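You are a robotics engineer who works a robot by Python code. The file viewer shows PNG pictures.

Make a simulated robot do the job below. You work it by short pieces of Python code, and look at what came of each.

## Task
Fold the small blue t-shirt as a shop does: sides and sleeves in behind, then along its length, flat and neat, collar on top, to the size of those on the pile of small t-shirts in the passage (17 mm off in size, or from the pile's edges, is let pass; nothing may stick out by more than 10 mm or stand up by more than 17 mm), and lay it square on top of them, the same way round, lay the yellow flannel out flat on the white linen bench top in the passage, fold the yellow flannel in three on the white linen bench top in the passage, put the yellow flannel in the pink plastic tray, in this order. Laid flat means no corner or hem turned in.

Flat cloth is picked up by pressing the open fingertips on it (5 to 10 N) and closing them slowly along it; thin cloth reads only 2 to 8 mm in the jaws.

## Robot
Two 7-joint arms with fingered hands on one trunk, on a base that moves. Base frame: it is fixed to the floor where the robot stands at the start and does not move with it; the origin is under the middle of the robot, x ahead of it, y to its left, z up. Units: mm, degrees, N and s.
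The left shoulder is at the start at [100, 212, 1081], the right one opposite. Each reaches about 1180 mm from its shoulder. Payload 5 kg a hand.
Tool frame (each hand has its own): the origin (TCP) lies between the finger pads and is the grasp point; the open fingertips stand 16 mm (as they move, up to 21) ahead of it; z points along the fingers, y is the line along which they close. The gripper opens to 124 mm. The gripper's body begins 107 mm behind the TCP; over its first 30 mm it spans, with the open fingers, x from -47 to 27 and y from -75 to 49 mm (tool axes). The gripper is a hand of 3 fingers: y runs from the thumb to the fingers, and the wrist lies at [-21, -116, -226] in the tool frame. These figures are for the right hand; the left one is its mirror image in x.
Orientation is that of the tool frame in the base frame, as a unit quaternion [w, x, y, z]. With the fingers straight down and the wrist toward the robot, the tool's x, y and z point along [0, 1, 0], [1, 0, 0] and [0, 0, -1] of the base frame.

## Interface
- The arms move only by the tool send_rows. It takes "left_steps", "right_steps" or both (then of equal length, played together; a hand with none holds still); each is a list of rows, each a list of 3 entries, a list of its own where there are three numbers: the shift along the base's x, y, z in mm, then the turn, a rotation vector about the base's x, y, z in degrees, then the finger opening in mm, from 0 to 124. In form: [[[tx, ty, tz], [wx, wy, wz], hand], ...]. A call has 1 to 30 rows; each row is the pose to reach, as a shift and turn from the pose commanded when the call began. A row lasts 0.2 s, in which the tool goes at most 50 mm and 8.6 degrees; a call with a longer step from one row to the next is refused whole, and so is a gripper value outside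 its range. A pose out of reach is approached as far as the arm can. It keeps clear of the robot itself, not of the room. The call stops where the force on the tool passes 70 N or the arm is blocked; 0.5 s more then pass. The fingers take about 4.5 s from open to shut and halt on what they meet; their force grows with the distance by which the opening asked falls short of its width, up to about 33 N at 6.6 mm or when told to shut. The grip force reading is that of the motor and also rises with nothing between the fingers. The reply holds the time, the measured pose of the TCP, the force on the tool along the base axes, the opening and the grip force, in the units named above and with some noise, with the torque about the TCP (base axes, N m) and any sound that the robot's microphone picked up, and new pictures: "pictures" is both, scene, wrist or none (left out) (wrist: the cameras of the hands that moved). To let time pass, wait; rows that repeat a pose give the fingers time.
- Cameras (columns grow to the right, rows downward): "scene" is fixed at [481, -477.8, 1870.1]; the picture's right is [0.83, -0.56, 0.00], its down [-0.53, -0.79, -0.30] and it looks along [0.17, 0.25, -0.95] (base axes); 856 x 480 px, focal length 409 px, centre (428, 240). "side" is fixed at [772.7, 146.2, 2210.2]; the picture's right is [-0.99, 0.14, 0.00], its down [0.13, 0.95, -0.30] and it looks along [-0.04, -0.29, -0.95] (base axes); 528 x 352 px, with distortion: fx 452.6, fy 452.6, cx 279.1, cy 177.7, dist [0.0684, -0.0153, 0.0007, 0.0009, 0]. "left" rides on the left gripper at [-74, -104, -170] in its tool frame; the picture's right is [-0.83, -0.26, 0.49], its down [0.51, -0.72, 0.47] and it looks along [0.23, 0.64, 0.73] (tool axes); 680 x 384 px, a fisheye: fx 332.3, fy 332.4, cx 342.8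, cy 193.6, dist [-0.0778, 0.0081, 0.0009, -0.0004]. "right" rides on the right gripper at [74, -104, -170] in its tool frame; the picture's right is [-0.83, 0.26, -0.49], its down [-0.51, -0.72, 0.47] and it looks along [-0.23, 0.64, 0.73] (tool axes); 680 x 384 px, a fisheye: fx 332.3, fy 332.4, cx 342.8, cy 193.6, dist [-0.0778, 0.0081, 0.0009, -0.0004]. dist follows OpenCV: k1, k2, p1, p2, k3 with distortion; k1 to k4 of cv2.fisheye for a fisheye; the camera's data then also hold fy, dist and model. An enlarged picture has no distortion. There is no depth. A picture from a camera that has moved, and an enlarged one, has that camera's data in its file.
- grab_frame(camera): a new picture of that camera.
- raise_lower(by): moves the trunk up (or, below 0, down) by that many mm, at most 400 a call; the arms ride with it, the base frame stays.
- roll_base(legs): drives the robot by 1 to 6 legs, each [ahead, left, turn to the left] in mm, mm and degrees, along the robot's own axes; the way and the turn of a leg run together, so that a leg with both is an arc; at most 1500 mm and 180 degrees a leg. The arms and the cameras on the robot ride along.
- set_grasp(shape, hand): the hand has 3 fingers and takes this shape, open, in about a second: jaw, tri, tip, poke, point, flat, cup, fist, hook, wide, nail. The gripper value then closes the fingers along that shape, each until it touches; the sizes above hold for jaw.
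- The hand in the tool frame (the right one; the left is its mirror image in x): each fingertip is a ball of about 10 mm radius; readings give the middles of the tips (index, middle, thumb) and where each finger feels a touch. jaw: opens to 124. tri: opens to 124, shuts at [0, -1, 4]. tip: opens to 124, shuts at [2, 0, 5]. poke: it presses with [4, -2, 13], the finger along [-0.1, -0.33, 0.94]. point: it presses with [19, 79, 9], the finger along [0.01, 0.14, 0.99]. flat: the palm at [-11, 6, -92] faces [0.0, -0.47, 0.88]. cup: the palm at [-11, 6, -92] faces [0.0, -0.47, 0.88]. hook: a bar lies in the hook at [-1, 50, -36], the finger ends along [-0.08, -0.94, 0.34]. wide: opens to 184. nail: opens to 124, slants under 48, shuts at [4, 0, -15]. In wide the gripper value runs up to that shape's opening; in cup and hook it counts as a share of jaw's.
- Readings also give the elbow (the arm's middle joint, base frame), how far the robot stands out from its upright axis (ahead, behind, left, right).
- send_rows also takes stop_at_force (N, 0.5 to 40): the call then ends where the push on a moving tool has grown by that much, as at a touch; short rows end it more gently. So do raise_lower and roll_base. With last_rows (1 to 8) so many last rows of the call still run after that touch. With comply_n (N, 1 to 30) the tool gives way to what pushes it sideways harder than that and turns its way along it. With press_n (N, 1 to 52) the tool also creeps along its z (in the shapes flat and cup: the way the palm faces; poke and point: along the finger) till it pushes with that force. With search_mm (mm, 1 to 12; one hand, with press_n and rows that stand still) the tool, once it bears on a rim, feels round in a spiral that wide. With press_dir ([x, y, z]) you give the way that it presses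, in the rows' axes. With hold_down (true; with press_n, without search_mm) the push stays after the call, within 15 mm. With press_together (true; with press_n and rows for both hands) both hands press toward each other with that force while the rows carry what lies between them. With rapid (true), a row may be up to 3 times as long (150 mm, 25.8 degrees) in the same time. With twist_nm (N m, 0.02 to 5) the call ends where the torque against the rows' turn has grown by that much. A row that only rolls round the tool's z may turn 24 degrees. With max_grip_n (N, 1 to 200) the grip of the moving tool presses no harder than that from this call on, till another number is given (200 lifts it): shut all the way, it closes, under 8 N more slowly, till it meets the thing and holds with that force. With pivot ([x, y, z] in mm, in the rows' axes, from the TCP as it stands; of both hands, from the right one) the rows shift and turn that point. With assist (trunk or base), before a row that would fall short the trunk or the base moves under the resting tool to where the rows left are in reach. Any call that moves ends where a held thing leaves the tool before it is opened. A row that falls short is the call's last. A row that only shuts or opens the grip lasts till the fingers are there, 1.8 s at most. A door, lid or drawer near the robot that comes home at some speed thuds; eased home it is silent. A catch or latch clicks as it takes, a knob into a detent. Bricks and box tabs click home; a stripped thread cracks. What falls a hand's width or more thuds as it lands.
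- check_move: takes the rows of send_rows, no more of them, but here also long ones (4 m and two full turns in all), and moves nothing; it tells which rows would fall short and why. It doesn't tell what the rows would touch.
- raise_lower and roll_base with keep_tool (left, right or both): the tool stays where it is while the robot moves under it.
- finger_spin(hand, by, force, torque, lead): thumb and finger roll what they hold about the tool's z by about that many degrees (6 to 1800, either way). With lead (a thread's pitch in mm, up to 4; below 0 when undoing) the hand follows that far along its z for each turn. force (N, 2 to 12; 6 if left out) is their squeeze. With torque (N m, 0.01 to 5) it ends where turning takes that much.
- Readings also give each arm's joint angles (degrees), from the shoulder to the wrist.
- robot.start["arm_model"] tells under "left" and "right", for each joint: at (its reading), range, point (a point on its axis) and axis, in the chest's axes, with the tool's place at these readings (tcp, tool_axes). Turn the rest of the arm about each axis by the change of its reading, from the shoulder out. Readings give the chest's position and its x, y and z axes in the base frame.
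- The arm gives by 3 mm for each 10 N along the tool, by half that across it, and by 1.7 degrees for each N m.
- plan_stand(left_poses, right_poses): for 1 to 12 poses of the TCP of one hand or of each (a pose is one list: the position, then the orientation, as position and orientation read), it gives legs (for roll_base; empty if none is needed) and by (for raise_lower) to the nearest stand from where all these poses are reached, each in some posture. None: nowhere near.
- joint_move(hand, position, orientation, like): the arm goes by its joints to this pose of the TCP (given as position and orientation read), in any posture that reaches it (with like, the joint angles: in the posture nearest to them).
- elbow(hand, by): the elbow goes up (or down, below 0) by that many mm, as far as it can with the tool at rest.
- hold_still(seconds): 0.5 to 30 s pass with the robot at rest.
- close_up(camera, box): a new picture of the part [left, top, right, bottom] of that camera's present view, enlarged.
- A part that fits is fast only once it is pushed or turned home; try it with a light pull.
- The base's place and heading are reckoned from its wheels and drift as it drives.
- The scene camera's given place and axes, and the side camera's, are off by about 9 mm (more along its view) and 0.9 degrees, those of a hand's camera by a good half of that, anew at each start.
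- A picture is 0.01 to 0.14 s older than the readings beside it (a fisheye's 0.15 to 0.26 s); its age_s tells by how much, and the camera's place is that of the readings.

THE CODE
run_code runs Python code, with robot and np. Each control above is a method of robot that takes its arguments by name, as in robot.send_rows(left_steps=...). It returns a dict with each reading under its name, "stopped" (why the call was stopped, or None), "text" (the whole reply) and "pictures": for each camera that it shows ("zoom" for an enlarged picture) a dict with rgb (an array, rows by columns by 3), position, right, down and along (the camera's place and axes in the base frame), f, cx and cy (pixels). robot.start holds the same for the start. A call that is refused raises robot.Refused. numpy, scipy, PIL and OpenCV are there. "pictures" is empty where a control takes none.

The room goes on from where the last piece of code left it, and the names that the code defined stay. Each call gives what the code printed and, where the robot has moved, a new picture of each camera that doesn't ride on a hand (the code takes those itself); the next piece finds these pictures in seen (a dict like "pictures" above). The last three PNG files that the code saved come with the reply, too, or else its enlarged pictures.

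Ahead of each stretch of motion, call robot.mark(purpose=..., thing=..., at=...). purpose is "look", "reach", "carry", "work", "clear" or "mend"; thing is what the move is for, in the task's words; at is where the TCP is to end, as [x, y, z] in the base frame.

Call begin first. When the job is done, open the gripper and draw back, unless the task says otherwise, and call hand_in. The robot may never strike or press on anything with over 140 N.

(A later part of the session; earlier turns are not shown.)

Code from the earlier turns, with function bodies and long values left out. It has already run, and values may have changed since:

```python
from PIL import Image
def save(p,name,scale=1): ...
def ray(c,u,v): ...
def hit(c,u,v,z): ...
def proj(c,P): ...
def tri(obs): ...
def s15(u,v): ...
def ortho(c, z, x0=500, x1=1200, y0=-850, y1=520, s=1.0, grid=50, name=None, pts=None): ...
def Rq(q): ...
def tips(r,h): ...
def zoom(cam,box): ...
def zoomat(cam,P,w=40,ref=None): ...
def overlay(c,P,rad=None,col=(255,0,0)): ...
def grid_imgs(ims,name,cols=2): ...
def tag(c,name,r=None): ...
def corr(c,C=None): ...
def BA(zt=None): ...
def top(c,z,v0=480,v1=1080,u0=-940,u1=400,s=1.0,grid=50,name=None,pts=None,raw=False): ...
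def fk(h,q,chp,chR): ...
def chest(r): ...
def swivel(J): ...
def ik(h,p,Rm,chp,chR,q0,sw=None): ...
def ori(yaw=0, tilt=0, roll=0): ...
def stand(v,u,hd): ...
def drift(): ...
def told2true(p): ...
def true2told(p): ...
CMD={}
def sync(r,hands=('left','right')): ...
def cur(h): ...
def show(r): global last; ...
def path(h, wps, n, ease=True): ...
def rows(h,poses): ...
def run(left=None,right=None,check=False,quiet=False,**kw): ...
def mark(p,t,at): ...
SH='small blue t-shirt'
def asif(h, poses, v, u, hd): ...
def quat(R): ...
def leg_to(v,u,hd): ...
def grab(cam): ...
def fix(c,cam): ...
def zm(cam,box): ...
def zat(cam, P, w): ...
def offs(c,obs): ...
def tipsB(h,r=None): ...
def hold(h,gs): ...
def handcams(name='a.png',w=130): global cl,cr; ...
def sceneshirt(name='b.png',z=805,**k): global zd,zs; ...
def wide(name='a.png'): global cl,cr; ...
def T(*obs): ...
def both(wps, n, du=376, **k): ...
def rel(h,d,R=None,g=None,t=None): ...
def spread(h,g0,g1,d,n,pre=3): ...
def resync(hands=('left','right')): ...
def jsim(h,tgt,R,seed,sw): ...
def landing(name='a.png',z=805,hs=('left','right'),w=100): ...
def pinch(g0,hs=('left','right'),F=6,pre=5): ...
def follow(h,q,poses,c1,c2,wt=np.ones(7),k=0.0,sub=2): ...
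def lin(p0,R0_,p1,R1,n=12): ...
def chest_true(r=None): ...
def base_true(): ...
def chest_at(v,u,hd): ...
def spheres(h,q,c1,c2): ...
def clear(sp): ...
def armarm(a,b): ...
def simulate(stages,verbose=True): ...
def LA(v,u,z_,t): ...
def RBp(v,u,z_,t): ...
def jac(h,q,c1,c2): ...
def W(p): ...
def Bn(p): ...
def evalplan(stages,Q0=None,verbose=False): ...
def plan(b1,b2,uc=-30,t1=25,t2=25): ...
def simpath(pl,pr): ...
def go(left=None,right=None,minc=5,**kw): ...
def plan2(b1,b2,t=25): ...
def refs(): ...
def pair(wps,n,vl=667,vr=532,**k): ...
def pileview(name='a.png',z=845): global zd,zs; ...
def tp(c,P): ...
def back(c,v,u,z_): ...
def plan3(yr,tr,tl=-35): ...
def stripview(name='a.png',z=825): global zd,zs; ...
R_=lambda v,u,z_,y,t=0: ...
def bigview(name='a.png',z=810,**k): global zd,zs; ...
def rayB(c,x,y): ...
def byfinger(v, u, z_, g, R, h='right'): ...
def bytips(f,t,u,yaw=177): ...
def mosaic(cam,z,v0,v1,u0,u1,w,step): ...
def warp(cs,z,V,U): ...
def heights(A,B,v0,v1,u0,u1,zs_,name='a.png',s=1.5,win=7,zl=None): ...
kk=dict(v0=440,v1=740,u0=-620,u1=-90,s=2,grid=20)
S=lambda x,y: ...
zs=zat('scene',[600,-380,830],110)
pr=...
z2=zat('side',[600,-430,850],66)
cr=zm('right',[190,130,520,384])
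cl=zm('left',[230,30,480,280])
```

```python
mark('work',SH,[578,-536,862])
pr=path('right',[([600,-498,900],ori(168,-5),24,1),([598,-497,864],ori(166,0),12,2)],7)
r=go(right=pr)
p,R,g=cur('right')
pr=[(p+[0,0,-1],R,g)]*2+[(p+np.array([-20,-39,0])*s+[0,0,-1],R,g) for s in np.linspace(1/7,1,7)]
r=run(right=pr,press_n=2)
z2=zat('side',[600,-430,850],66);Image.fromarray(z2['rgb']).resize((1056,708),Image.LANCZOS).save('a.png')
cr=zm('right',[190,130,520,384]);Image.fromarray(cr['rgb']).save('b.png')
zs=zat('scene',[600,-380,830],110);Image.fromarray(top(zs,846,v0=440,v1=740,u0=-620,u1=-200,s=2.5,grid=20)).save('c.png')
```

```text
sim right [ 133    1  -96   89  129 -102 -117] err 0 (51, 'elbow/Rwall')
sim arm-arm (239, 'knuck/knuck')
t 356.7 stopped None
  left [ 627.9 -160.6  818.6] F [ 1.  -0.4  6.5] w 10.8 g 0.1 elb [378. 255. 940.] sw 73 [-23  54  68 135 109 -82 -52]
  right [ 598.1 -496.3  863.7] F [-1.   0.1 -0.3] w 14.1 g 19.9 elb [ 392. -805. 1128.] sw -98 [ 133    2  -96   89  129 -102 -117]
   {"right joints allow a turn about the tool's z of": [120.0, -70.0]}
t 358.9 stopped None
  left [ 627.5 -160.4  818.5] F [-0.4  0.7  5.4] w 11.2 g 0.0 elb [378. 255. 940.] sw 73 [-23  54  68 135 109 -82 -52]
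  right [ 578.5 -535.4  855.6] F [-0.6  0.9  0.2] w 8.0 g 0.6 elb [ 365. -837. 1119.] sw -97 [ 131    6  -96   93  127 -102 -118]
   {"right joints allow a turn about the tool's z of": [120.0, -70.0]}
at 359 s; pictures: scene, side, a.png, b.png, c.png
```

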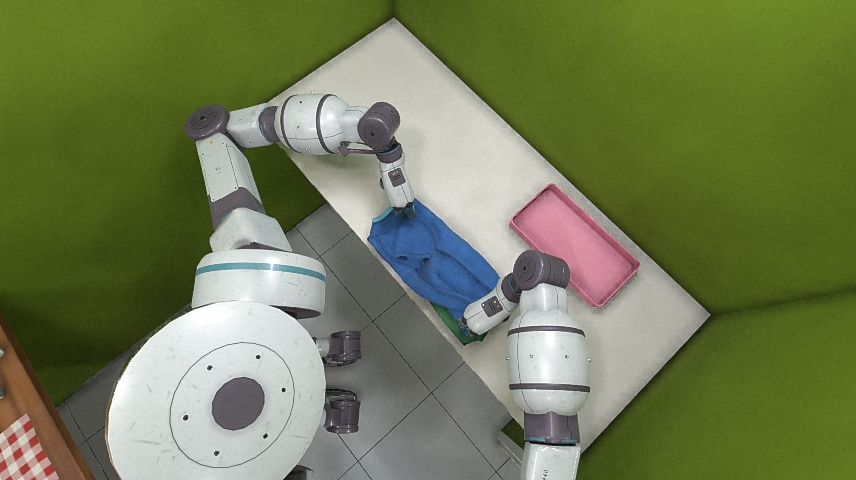

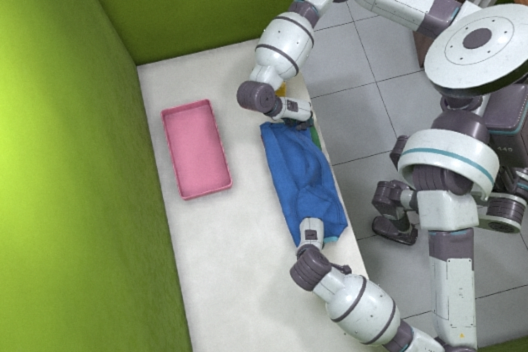

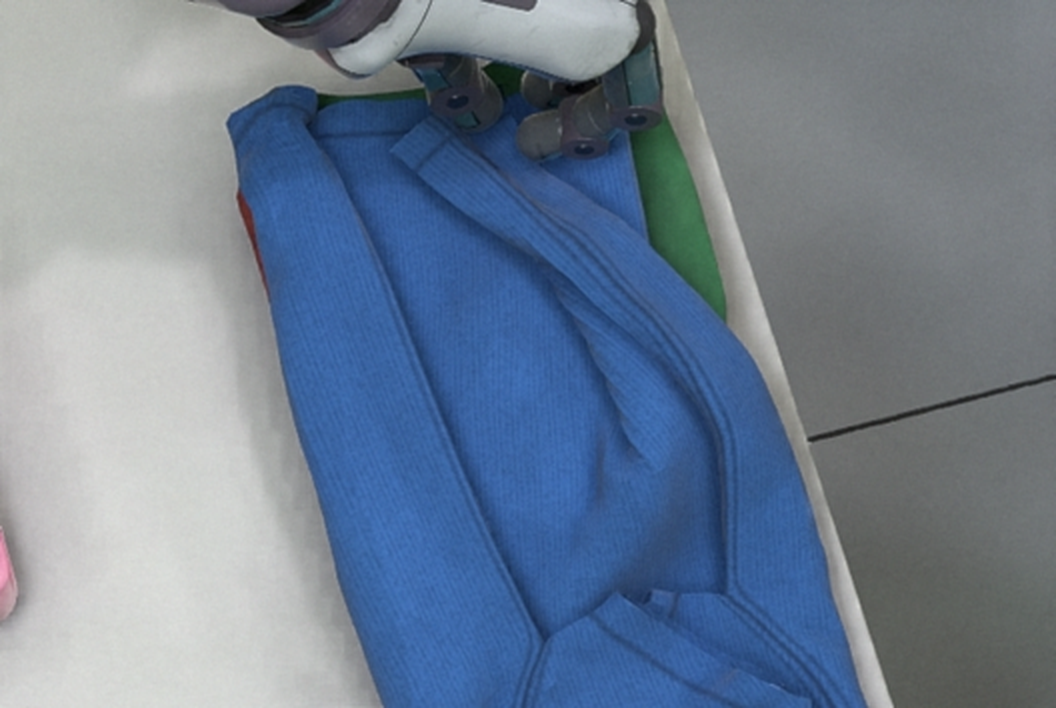

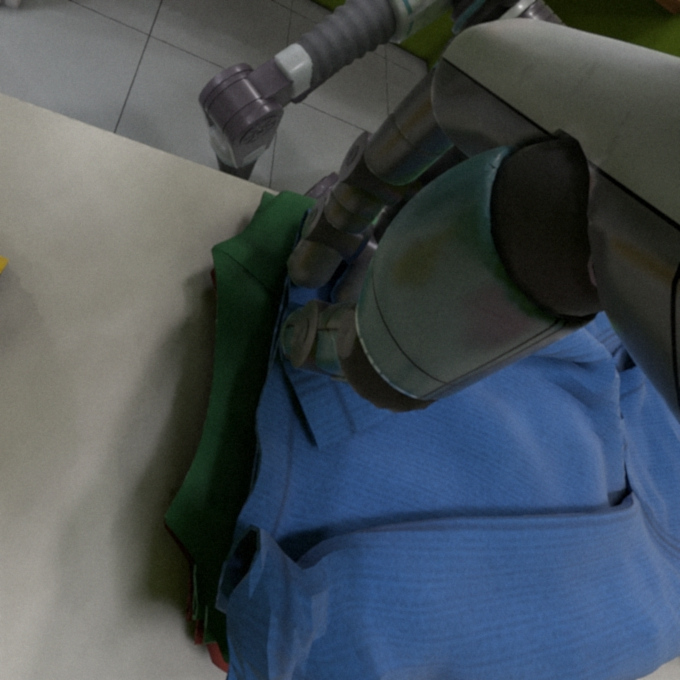

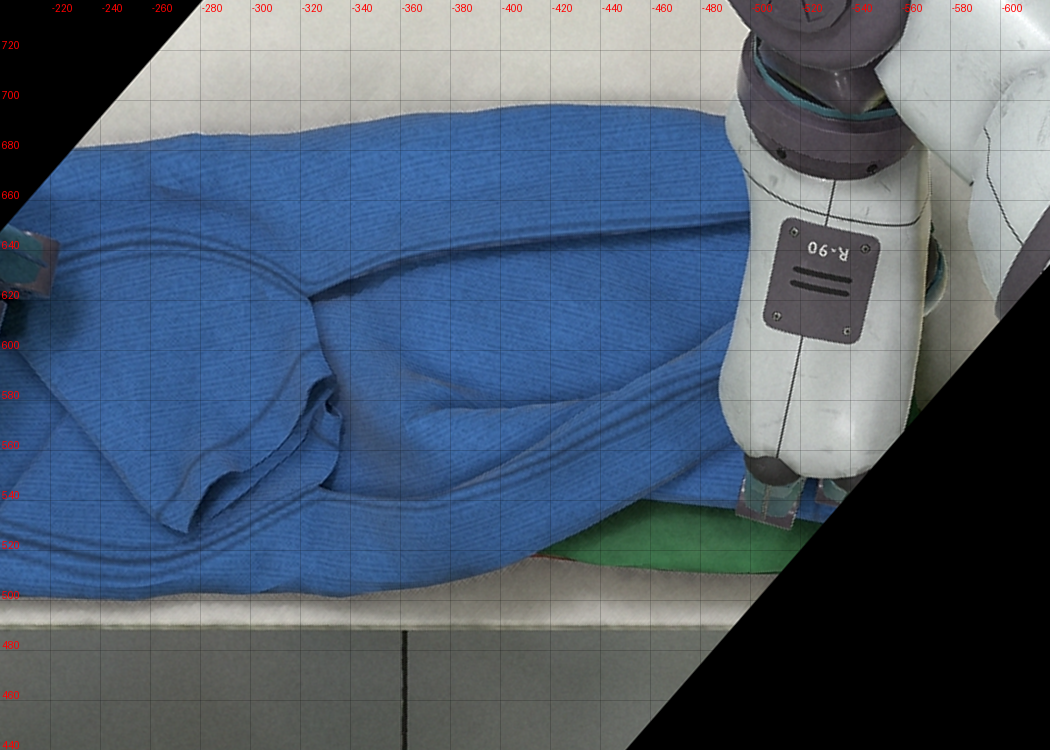

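```python
mark('reach',SH,[430,-330,935])
pr=path('right',[([577,-535,885],ori(164,0),20,0.8),([520,-490,935],ori(140,-4),34,2.2),([430,-330,935],ori(95,-6),46,4.6)],18,ease=False)
pl=path('left',[([628,-160,845],ori(-103,0),18,0.8),([660,-110,880],ori(-94,2),44,3),([668,-100,885],ori(-92,2),46,4.6)],18,ease=False)
r=go(left=pl,right=pr)
A=mosaic('scene',835,510,710,-600,-120,55,120);B=mosaic('side',835,510,710,-600,-120,44,120)
Z,Q,V,U=heights(A,B,480,720,-600,-110,np.arange(800,896,2.0),s=1.0,win=6)
zd=zat('side',[600,-350,830],100);zs=zat('scene',[600,-350,830],125)
grid_imgs([top(zd,840,**kk),top(zs,840,**kk)],'c.png',1)
cl=zm('left',[230,30,560,360]);Image.fromarray(cl['rgb']).save('b.png')
```

```text
sim left [-22  51  80 128 113 -88 -46] err 0 (38, 'elbow/Lwall')
sim right [154   8 -97 128 126 -43 -29] err 0 (42, 'elbow/Rwall')
sim arm-arm (174, 'upper/knuck')
t 363.2 stopped None
  left [668.  -99.1 882.9] F [-0.5  0.1  0.4] w 44.6 g 0.1 elb [359. 257. 930.] sw 65 [-21  51  79 128 113 -88 -46]
  right [ 430.  -328.7  934.3] F [-0.4 -0.  -0.4] w 47.1 g 0.1 elb [ 319. -824. 1282.] sw -113 [152   9 -96 128 123 -45 -27]
   {"left joints allow a turn about the tool's z of": [100.0, -50.0], "right joints allow a turn about the tool's z of": [50.0, -150.0]}
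at 363 s; pictures: scene, side, a.png, c.png, b.png
```

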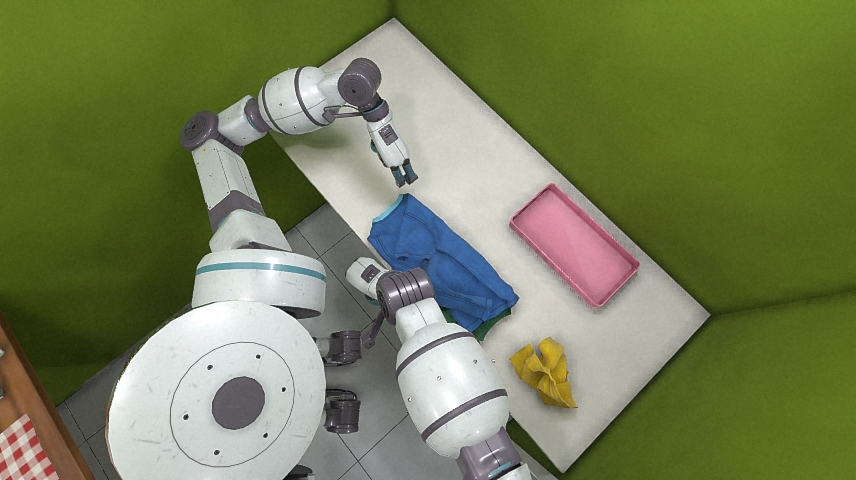

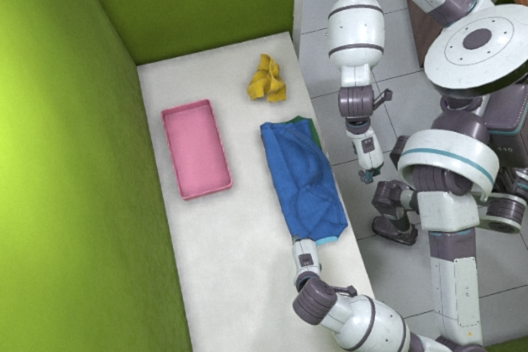

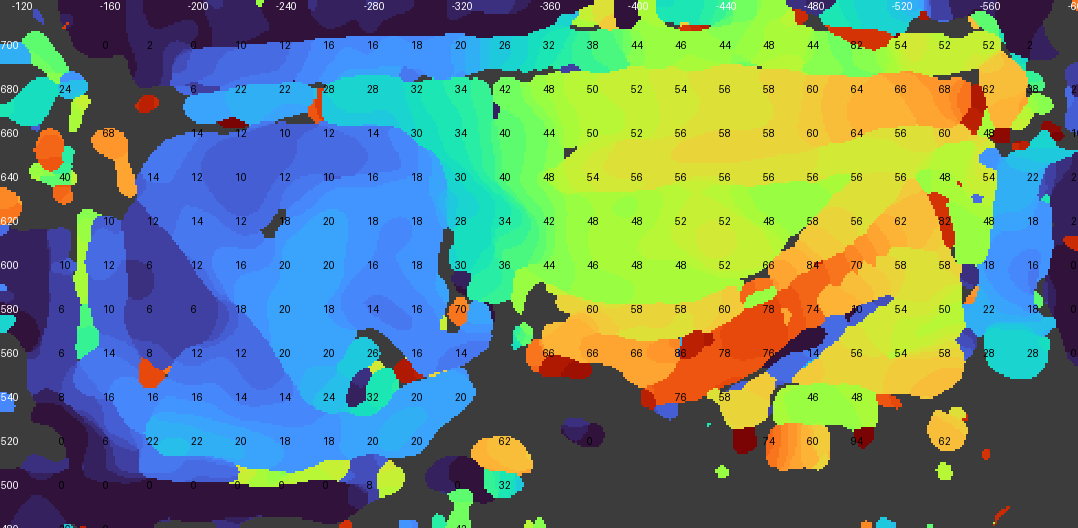

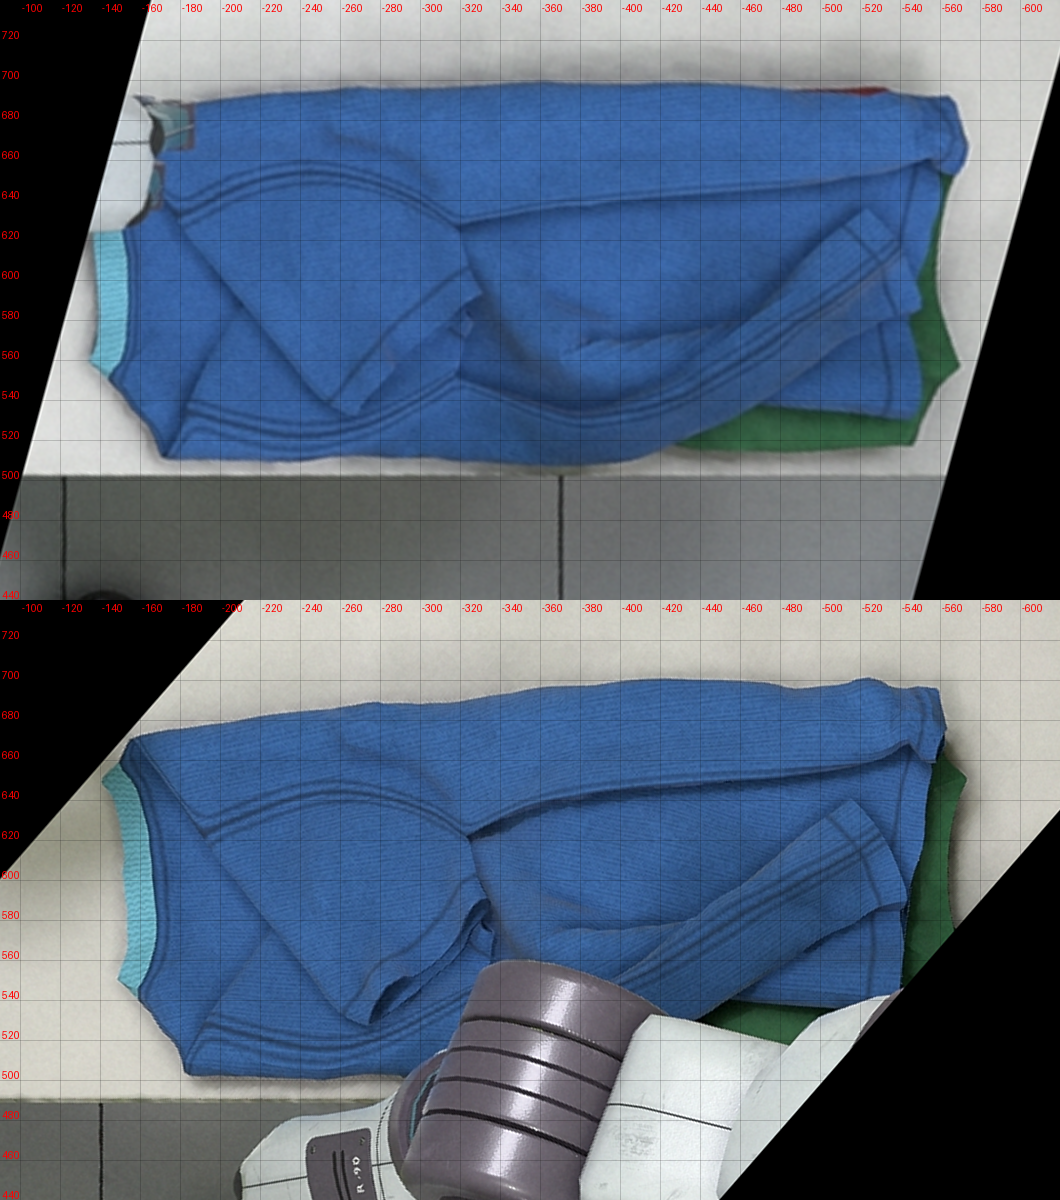

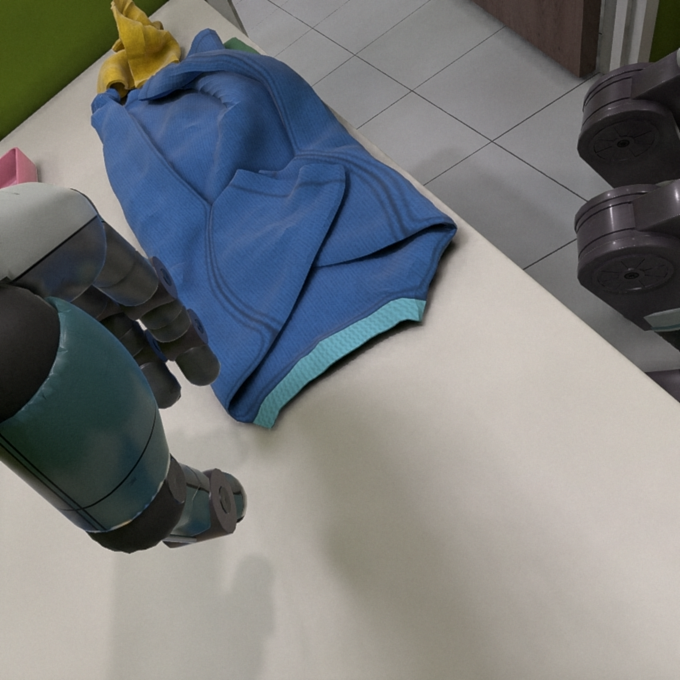

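```python
cl=zm('left',[270,110,480,290]);z1=zat('scene',[590,-180,810],50)
grid_imgs([top(c,811,v0=480,v1=710,u0=-260,u1=-100,s=3.2,grid=10) for c in (cl,z1)],'a.png')
stg=[dict(name='R band',right=R_(603,-503,866,127,-6),left=R_(660,-160,820,-90,8)),dict(name='R drag',right=R_(562,-530,860,108,-8)),dict(name='R up',right=R_(540,-400,930,98,-10)),
 dict(name='R shoulder',right=R_(527,-185,818,90,-12)),
 dict(name='lift',left=R_(665,-250,930,-90,5),right=R_(528,-262,920,90,-8)),dict(name='over',left=R_(670,-400,965,-90,-5),right=R_(533,-395,950,88,-6)),dict(name='down',left=R_(672,-537,885,-90,-18),right=R_(535,-517,882,85,-3))]
evalplan(stg,verbose=True)
```

```text
R band arm-arm (211, 'upper/knuck')
     l [-20  49  67 132 108 -75 -46] err 0 (39, 'elbow/Lwall') elb [347 250 907]
     r [134  10 -96  96 128 -81 -85] err 0 (47, 'elbow/Rwall') elb [ 345 -856 1140]
R drag arm-arm (257, 'knuck/knuck')
     l [-20  49  67 132 108 -75 -46] err 0 (45, 'elbow/Lwall') elb [347 250 907]
     r [137  19 -99 107 125 -69 -67] err 0 (38, 'fore0/Rwall') elb [ 287 -902 1157]
R up arm-arm (187, 'knuck/knuck')
     l [-20  49  67 132 108 -75 -46] err 0 (45, 'elbow/Lwall') elb [347 250 907]
     r [146   9 -96 113 125 -60 -43] err 0 (49, 'fore0/Rwall') elb [ 332 -838 1235]
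R shoulder arm-arm (53, 'knuck/palm')
     l [-20  49  67 132 108 -75 -46] err 0 (45, 'elbow/Lwall') elb [347 250 907]
     r [ 150  -18 -104  108  113  -40  -15] err 0 (67, 'elbow/Rwall') elb [ 443 -640 1247]
lift arm-arm (53, 'knuck/palm')
     l [-17  66  73 135 110 -74 -25] err 0 (45, 'elbow/Lwall') elb [474 234 974]
     r [150  -4 -96 113 121 -47 -23] err 0 (86, 'knuck/bench') elb [ 390 -745 1265]
over arm-arm (52, 'knuck/palm')
     l [-18  95  71 132 105 -68  -3] err 0 (71, 'elbow/Lwall') elb [ 637  127 1115]
     r [147  12 -95 116 124 -54 -33] err 0 (71, 'elbow/Rwall') elb [ 310 -855 1242]
down arm-arm (35, 'cam/palm')
     l [-27 122  65 121  98 -63  10] err 0 (93, 'knuck/pile') elb [ 728  -59 1193]
     r [139  25 -99 116 122 -55 -45] err 0 (36, 'barrel/Rwall') elb [ 235 -931 1173]
at 363 s; pictures: a.png
```

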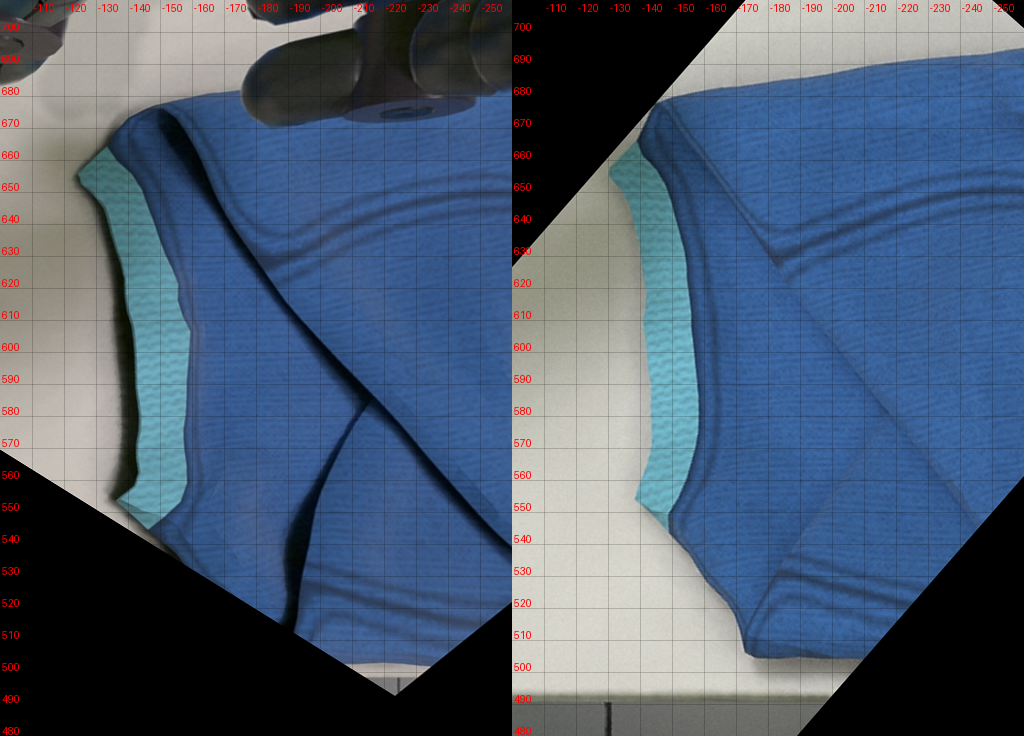

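```python
mark('reach',SH,[663,-149,820])
pl=path('left',[([665,-135,860],ori(-100,3),42,1),([663,-149,826],ori(-105,5),42,2)],12)
pr=path('right',[([540,-440,935],ori(112,-6),26,1),([601,-501,895],ori(127,-5),16,2)],12)
r=go(left=pl,right=pr)
landing('a.png',808,('left',),70)
p,R,g=cur('left');d=R.apply([0,1,0]);d=Bn(W([0,0,0])+d)
gs=[42]*5+[38,34,30,26,22,18,14,10,5,0,0]
pl=[(p+d*[1,1,0]*min(14,(42-x)/3),R,x) for x in gs]
r=run(left=pl,press_n=8);CMD['left'][2]=0.
print(tipsB('left').round())
cl=zm('left',[230,130,450,350]);Image.fromarray(cl['rgb']).save('b.png')
```

```text
sim left [-20  55  67 128 114 -83 -58] err 0 (39, 'elbow/Lwall')
sim right [135  10 -94  96 130 -83 -84] err 0 (49, 'elbow/Rwall')
sim arm-arm (190, 'upper/knuck')
t 366.0 stopped None
  left [ 663.3 -149.4  826.6] F [-0.2  0.2  0. ] w 42.8 g 0.0 elb [390. 251. 932.] sw 71 [-20  55  67 128 114 -83 -57]
  right [ 601.6 -502.3  895.6] F [-0.6  0.1 -0.5] w 16.5 g 0.0 elb [ 344. -857. 1148.] sw -97 [135  10 -94  96 130 -83 -84]
   {"left joints allow a turn about the tool's z of": [120.0, -60.0], "right joints allow a turn about the tool's z of": [80.0, -110.0]}
t 369.7 stopped None
  left [ 658.7 -164.   816.6] F [-1.8  0.8  8.7] w 3.6 g 33.0 elb [394. 250. 931.] sw 72 [-20  55  65 129 112 -81 -56]
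  right [ 600.7 -502.2  895.6] F [-0.5  0.4 -0.7] w 15.2 g 0.0 elb [ 344. -857. 1148.] sw -98 [135  10 -94  96 130 -83 -84]
   {"left joints allow a turn about the tool's z of": [120.0, -50.0]}
[[ 647. -169.  815.]
 [ 672. -174.  815.]
 [ 658. -161.  816.]]
at 370 s; pictures: scene, side, a.png, b.png
```

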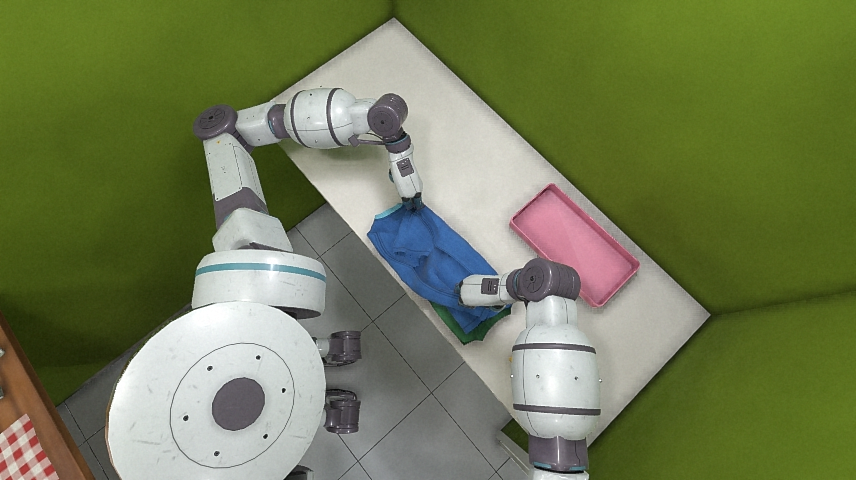

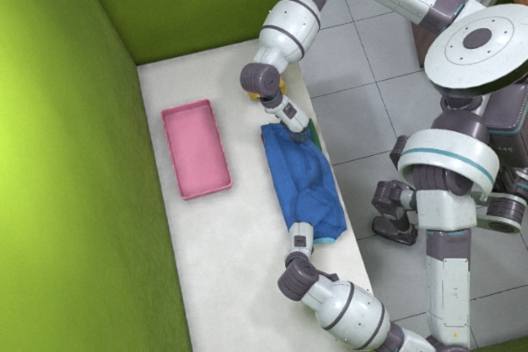

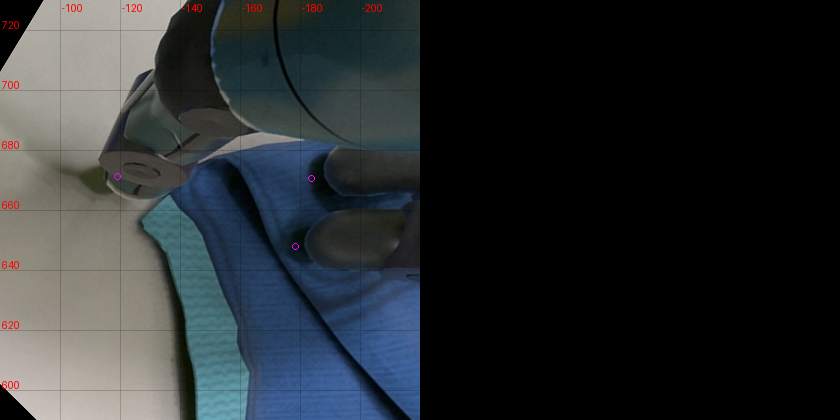

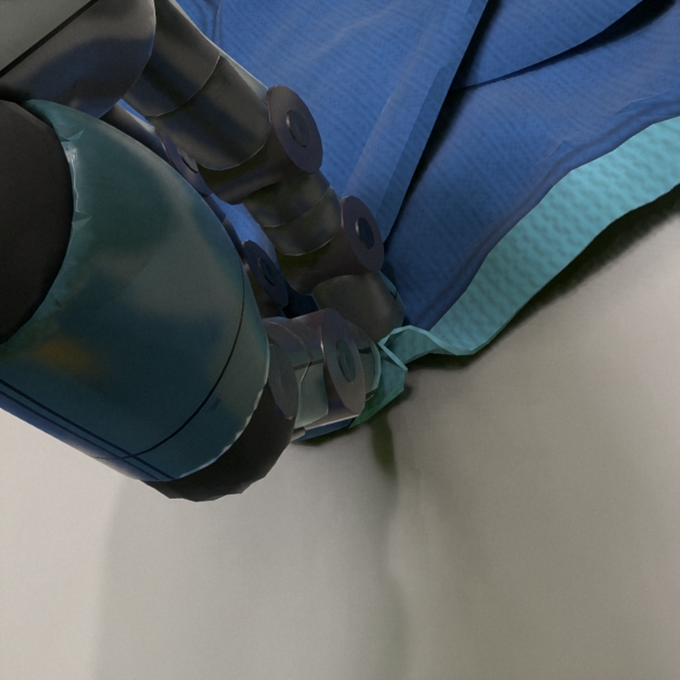

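```python
mark('work',SH,[564,-528,858])
pr=path('right',[([603,-502,862],ori(127,-4),16,1)],4)
r=go(right=pr)
p,R,g=cur('right')
pr=[(p+[0,0,-3],R,g)]*3+[(p+np.array([-40*s,-27*s**0.8,-3]),ori(127-17*s,-4),g) for s in np.linspace(1/8,1,8)]
simpath(None,pr)
r=run(right=pr,press_n=4)
z2=zat('side',[600,-430,850],66);Image.fromarray(z2['rgb']).resize((1056,708),Image.LANCZOS).save('a.png')
cr=zm('right',[190,100,520,384]);Image.fromarray(cr['rgb']).save('b.png')
cl=zm('left',[230,30,480,280]);Image.fromarray(cl['rgb']).save('c.png')
```

```text
sim right [133  10 -95  95 129 -82 -85] err 0 (46, 'elbow/Rwall')
sim arm-arm (242, 'knuck/knuck')
t 371.2 stopped None
  left [ 659.6 -164.3  817.2] F [ 0.8 -0.3  9.6] w 0.0 g 32.4 elb [394. 249. 933.] sw 72 [-20  55  65 129 112 -81 -56]
  right [ 601.8 -502.   861.9] F [-0.6  0.4 -0.5] w 15.2 g 0.0 elb [ 347. -856. 1128.] sw -97 [132  10 -95  95 129 -82 -85]
   {"right joints allow a turn about the tool's z of": [80.0, -110.0]}
left [-20  55  65 129 112 -81 -57] err 0 (46, 'elbow/Lwall') elb [392. 249. 933.]
right [134  19 -97 106 127 -71 -71] err 0 (31, 'fore0/Rwall') elb [ 285. -907. 1137.]
arm-arm (242, 'knuck/knuck')
t 373.9 stopped None
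  left [ 659.5 -164.1  817.2] F [ 0.7 -0.7  9.7] w 0.0 g 33.8 elb [394. 249. 933.] sw 72 [-20  55  65 129 112 -81 -56]
  right [ 562.7 -529.5  849. ] F [0.2 1.1 0.5] w 16.1 g 0.0 elb [ 287. -907. 1123.] sw -97 [132  19 -96 106 125 -71 -71]
   {"right joints allow a turn about the tool's z of": [210.0, -130.0]}
at 374 s; pictures: scene, side, a.png, b.png, c.png
```

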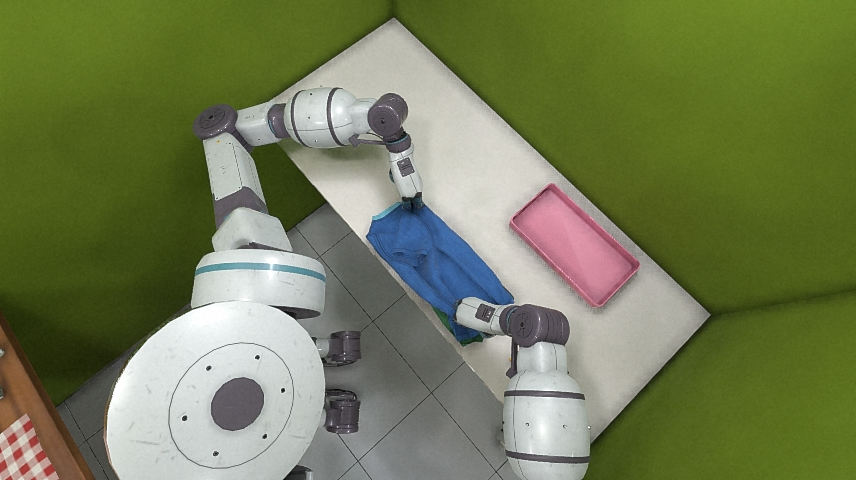

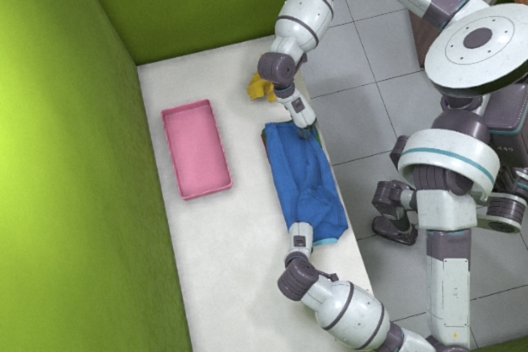

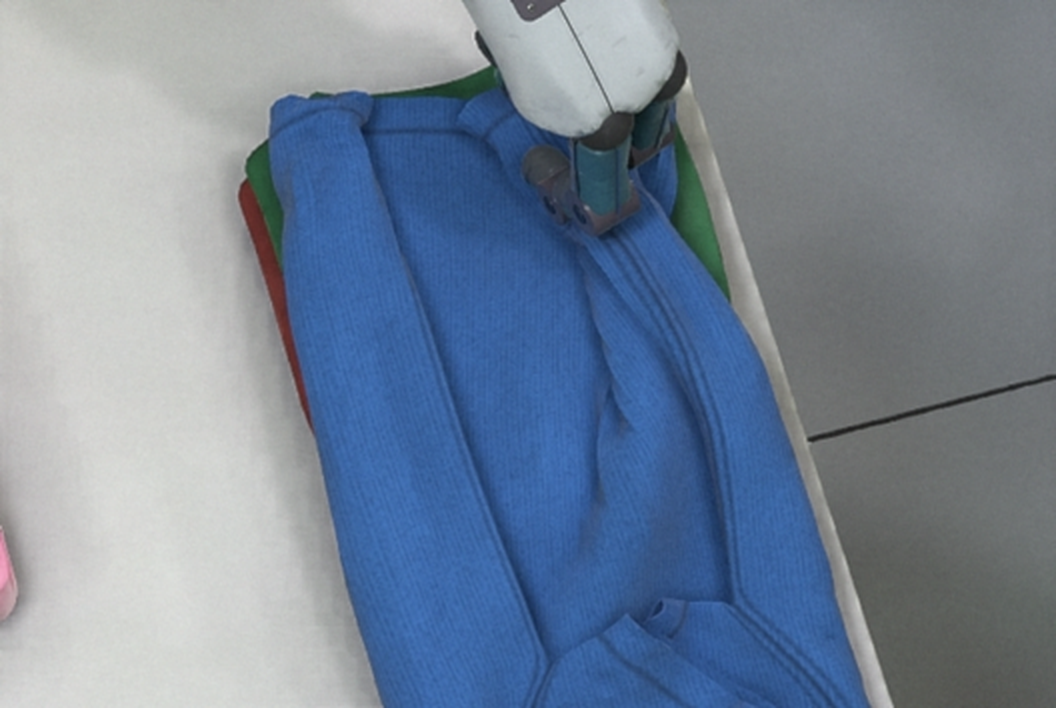

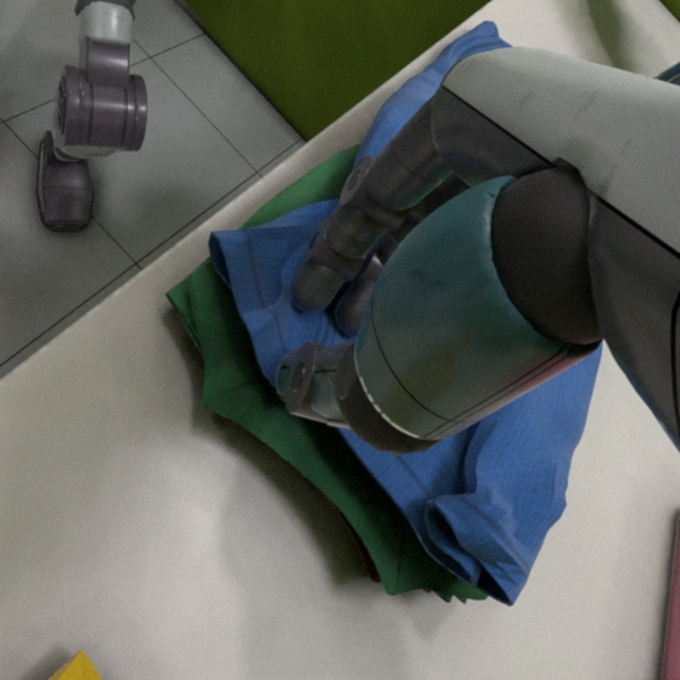

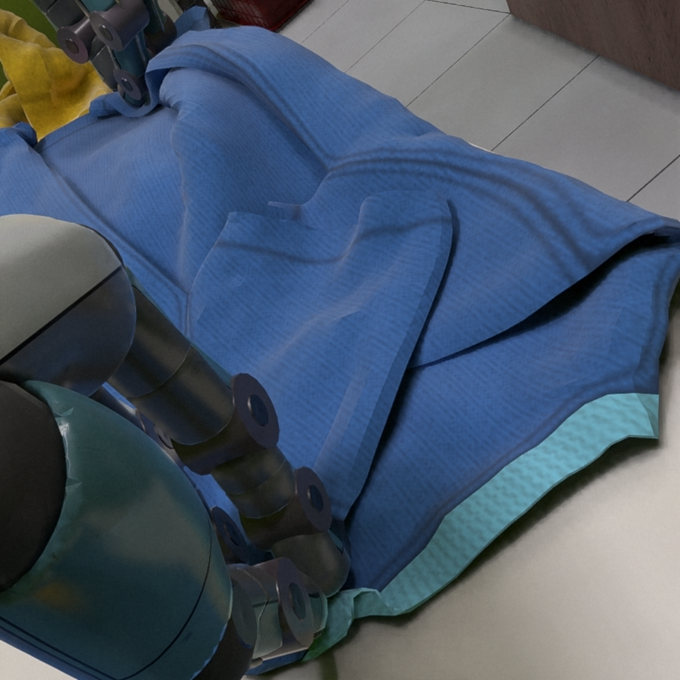

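```python
mark('work',SH,[545,-440,858])
pr=path('right',[([561,-526,885],ori(108,-3),20,1),([550,-480,905],ori(104,-2),28,2),([545,-442,888],ori(100,0),32,3),([545,-440,862],ori(100,0),32,4)],11)
r=go(right=pr)
r=run(right=hold('right',[32]*5),press_n=7)
cl=zm('left',[230,30,480,280]);Image.fromarray(cl['rgb']).save('a.png')
mark('reach',SH,[470,-290,925])
pr=path('right',[([543,-438,895],ori(100,0),36,1),([480,-300,925],ori(103,-6),46,3)],10)
r=go(right=pr)
cl=zm('left',[230,30,480,280]);Image.fromarray(cl['rgb']).save('b.png')
A=[zat('left',[600,-450,855],45),zat('left',[550,-420,855],45)];B=mosaic('side',850,510,710,-600,-340,44,120)
z2=zat('side',[600,-430,850],66);Image.fromarray(z2['rgb']).resize((1056,708),Image.LANCZOS).save('c.png')
```

```text
sim right [133  16 -96 112 124 -59 -55] err 0 (29, 'fore0/Rwall')
sim arm-arm (204, 'knuck/knuck')
t 376.9 stopped None
  left [ 659.1 -164.   816.9] F [-0.7  0.4  8.4] w 0.0 g 32.9 elb [394. 250. 934.] sw 73 [-20  55  65 129 112 -80 -56]
  right [ 544.8 -440.4  861.4] F [-0.7  0.2  0.1] w 30.8 g 0.2 elb [ 307. -891. 1135.] sw -98 [133  16 -97 112 124 -59 -55]
   {"right joints allow a turn about the tool's z of": [40.0, -140.0]}
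t 378.4 stopped None
  left [ 659. -164.  817.] F [-0.2 -0.2  8.3] w 0.0 g 32.8 elb [394. 250. 934.] sw 73 [-20  55  65 129 112 -80 -56]
  right [ 544.4 -439.8  850.5] F [-0.3 -0.4  2.1] w 33.2 g 0.0 elb [ 308. -891. 1128.] sw -98 [132  16 -97 112 124 -58 -55]
   {'left_mean force': [-0.29, -0.18, 8.34], 'right_mean force': [-0.63, -0.16, 0.8], "right joints allow a turn about the tool's z of": [40.0, -150.0]}
sim right [145   2 -93 118 123 -53 -36] err 0 (58, 'elbow/Rwall')
sim arm-arm (158, 'knuck/knuck')
t 381.1 stopped None
  left [ 659.2 -164.2  817.1] F [-1.   0.2  8.7] w 0.0 g 32.6 elb [394. 249. 931.] sw 72 [-20  55  65 129 112 -81 -56]
  right [ 480.6 -300.5  923.5] F [-0.2  0.8 -0.8] w 45.6 g 0.0 elb [ 371. -794. 1231.] sw -107 [145   2 -93 118 123 -53 -36]
   {"right joints allow a turn about the tool's z of": [40.0, -130.0]}
at 381 s; pictures: scene, side, a.png, b.png, c.png
```

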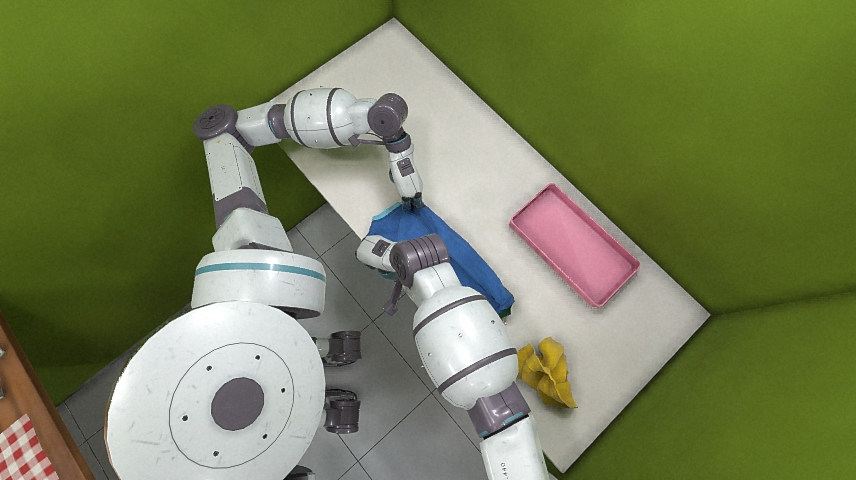

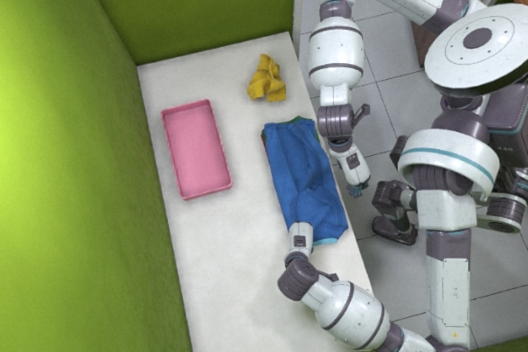

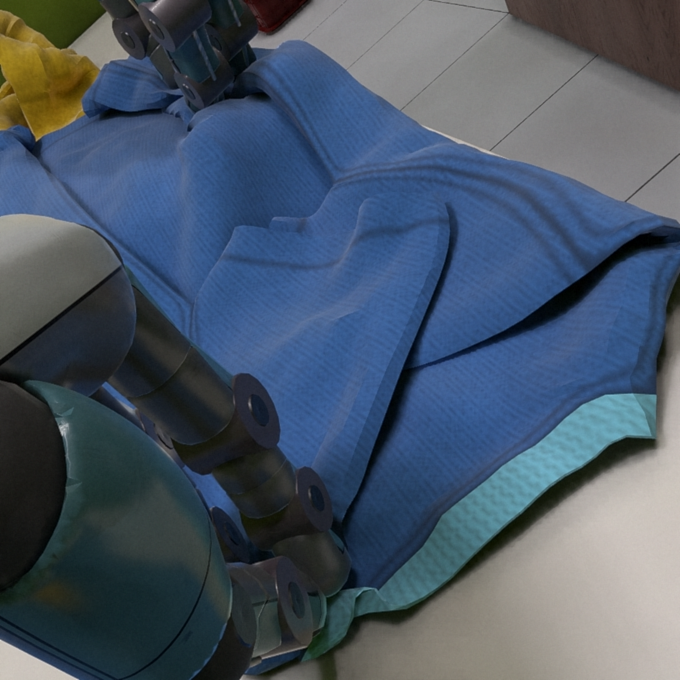

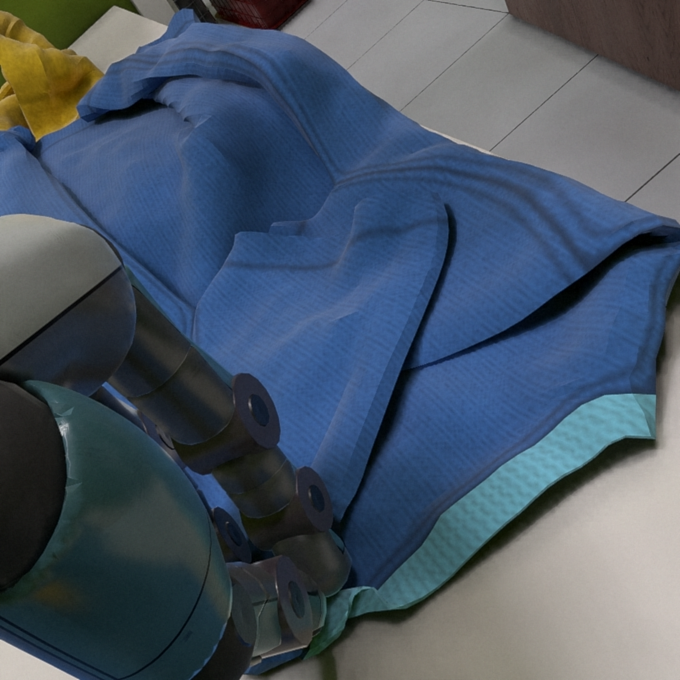

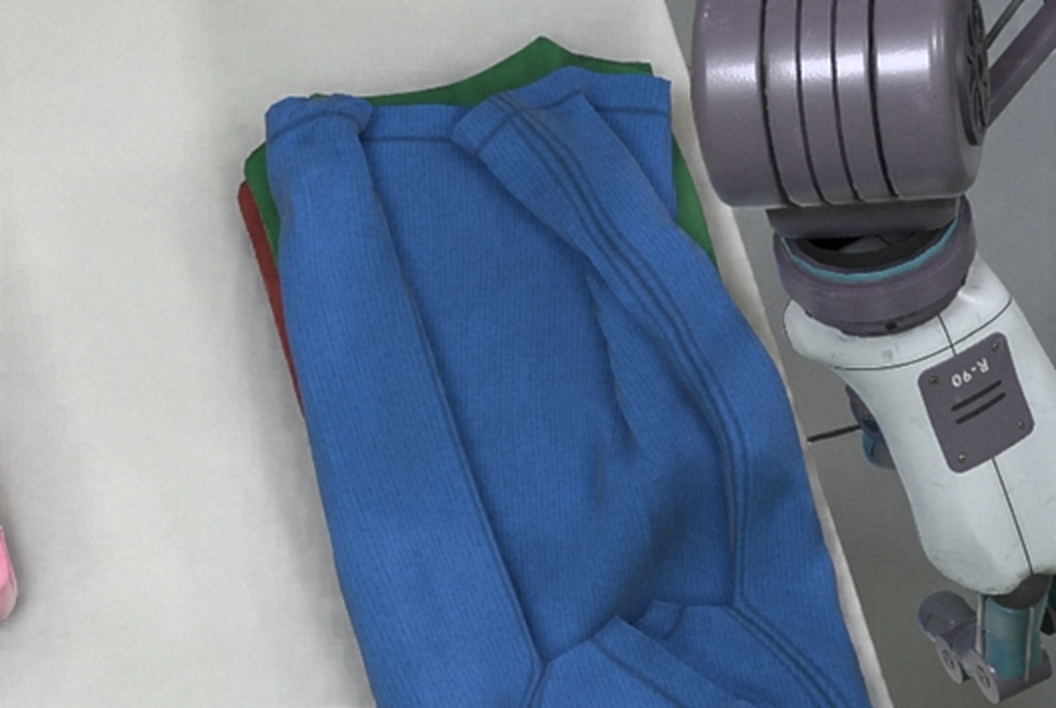

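```python
print(cur('left'), cur('right'))
print(kk)
```

```text
(array([ 658.74532815, -163.95552032,  816.6       ]), Rotation.from_matrix(array([[ 9.91532059e-01, -1.29357095e-01, -1.14419199e-02],
                            [-1.29861091e-01, -9.88022084e-01, -8.33574165e-02],
                            [-5.21996346e-04,  8.41374110e-02, -9.96454025e-01]])), 0.0) (array([ 480.62623756, -300.50803611,  923.5       ]), Rotation.from_matrix(array([[-9.38493023e-01, -3.43406619e-01,  3.60934901e-02],
                            [-3.45298199e-01,  9.33351860e-01, -9.80992335e-02],
                            [-3.46944695e-18, -1.04528463e-01, -9.94521895e-01]])), 46.0)
{'v0': 440, 'v1': 740, 'u0': -620, 'u1': -90, 's': 2, 'grid': 20}
at 381 s; pictures: none, as the robot has not moved
```

```python
stripview('a.png',815)
cl=grab('left');cr=grab('right')
grid_imgs([cl['rgb'],cr['rgb']],'b.png',1)
grid_imgs([zd['rgb'],zs['rgb']],'c.png',1)
```

```text
at 381 s; pictures: a.png, b.png, c.png
```

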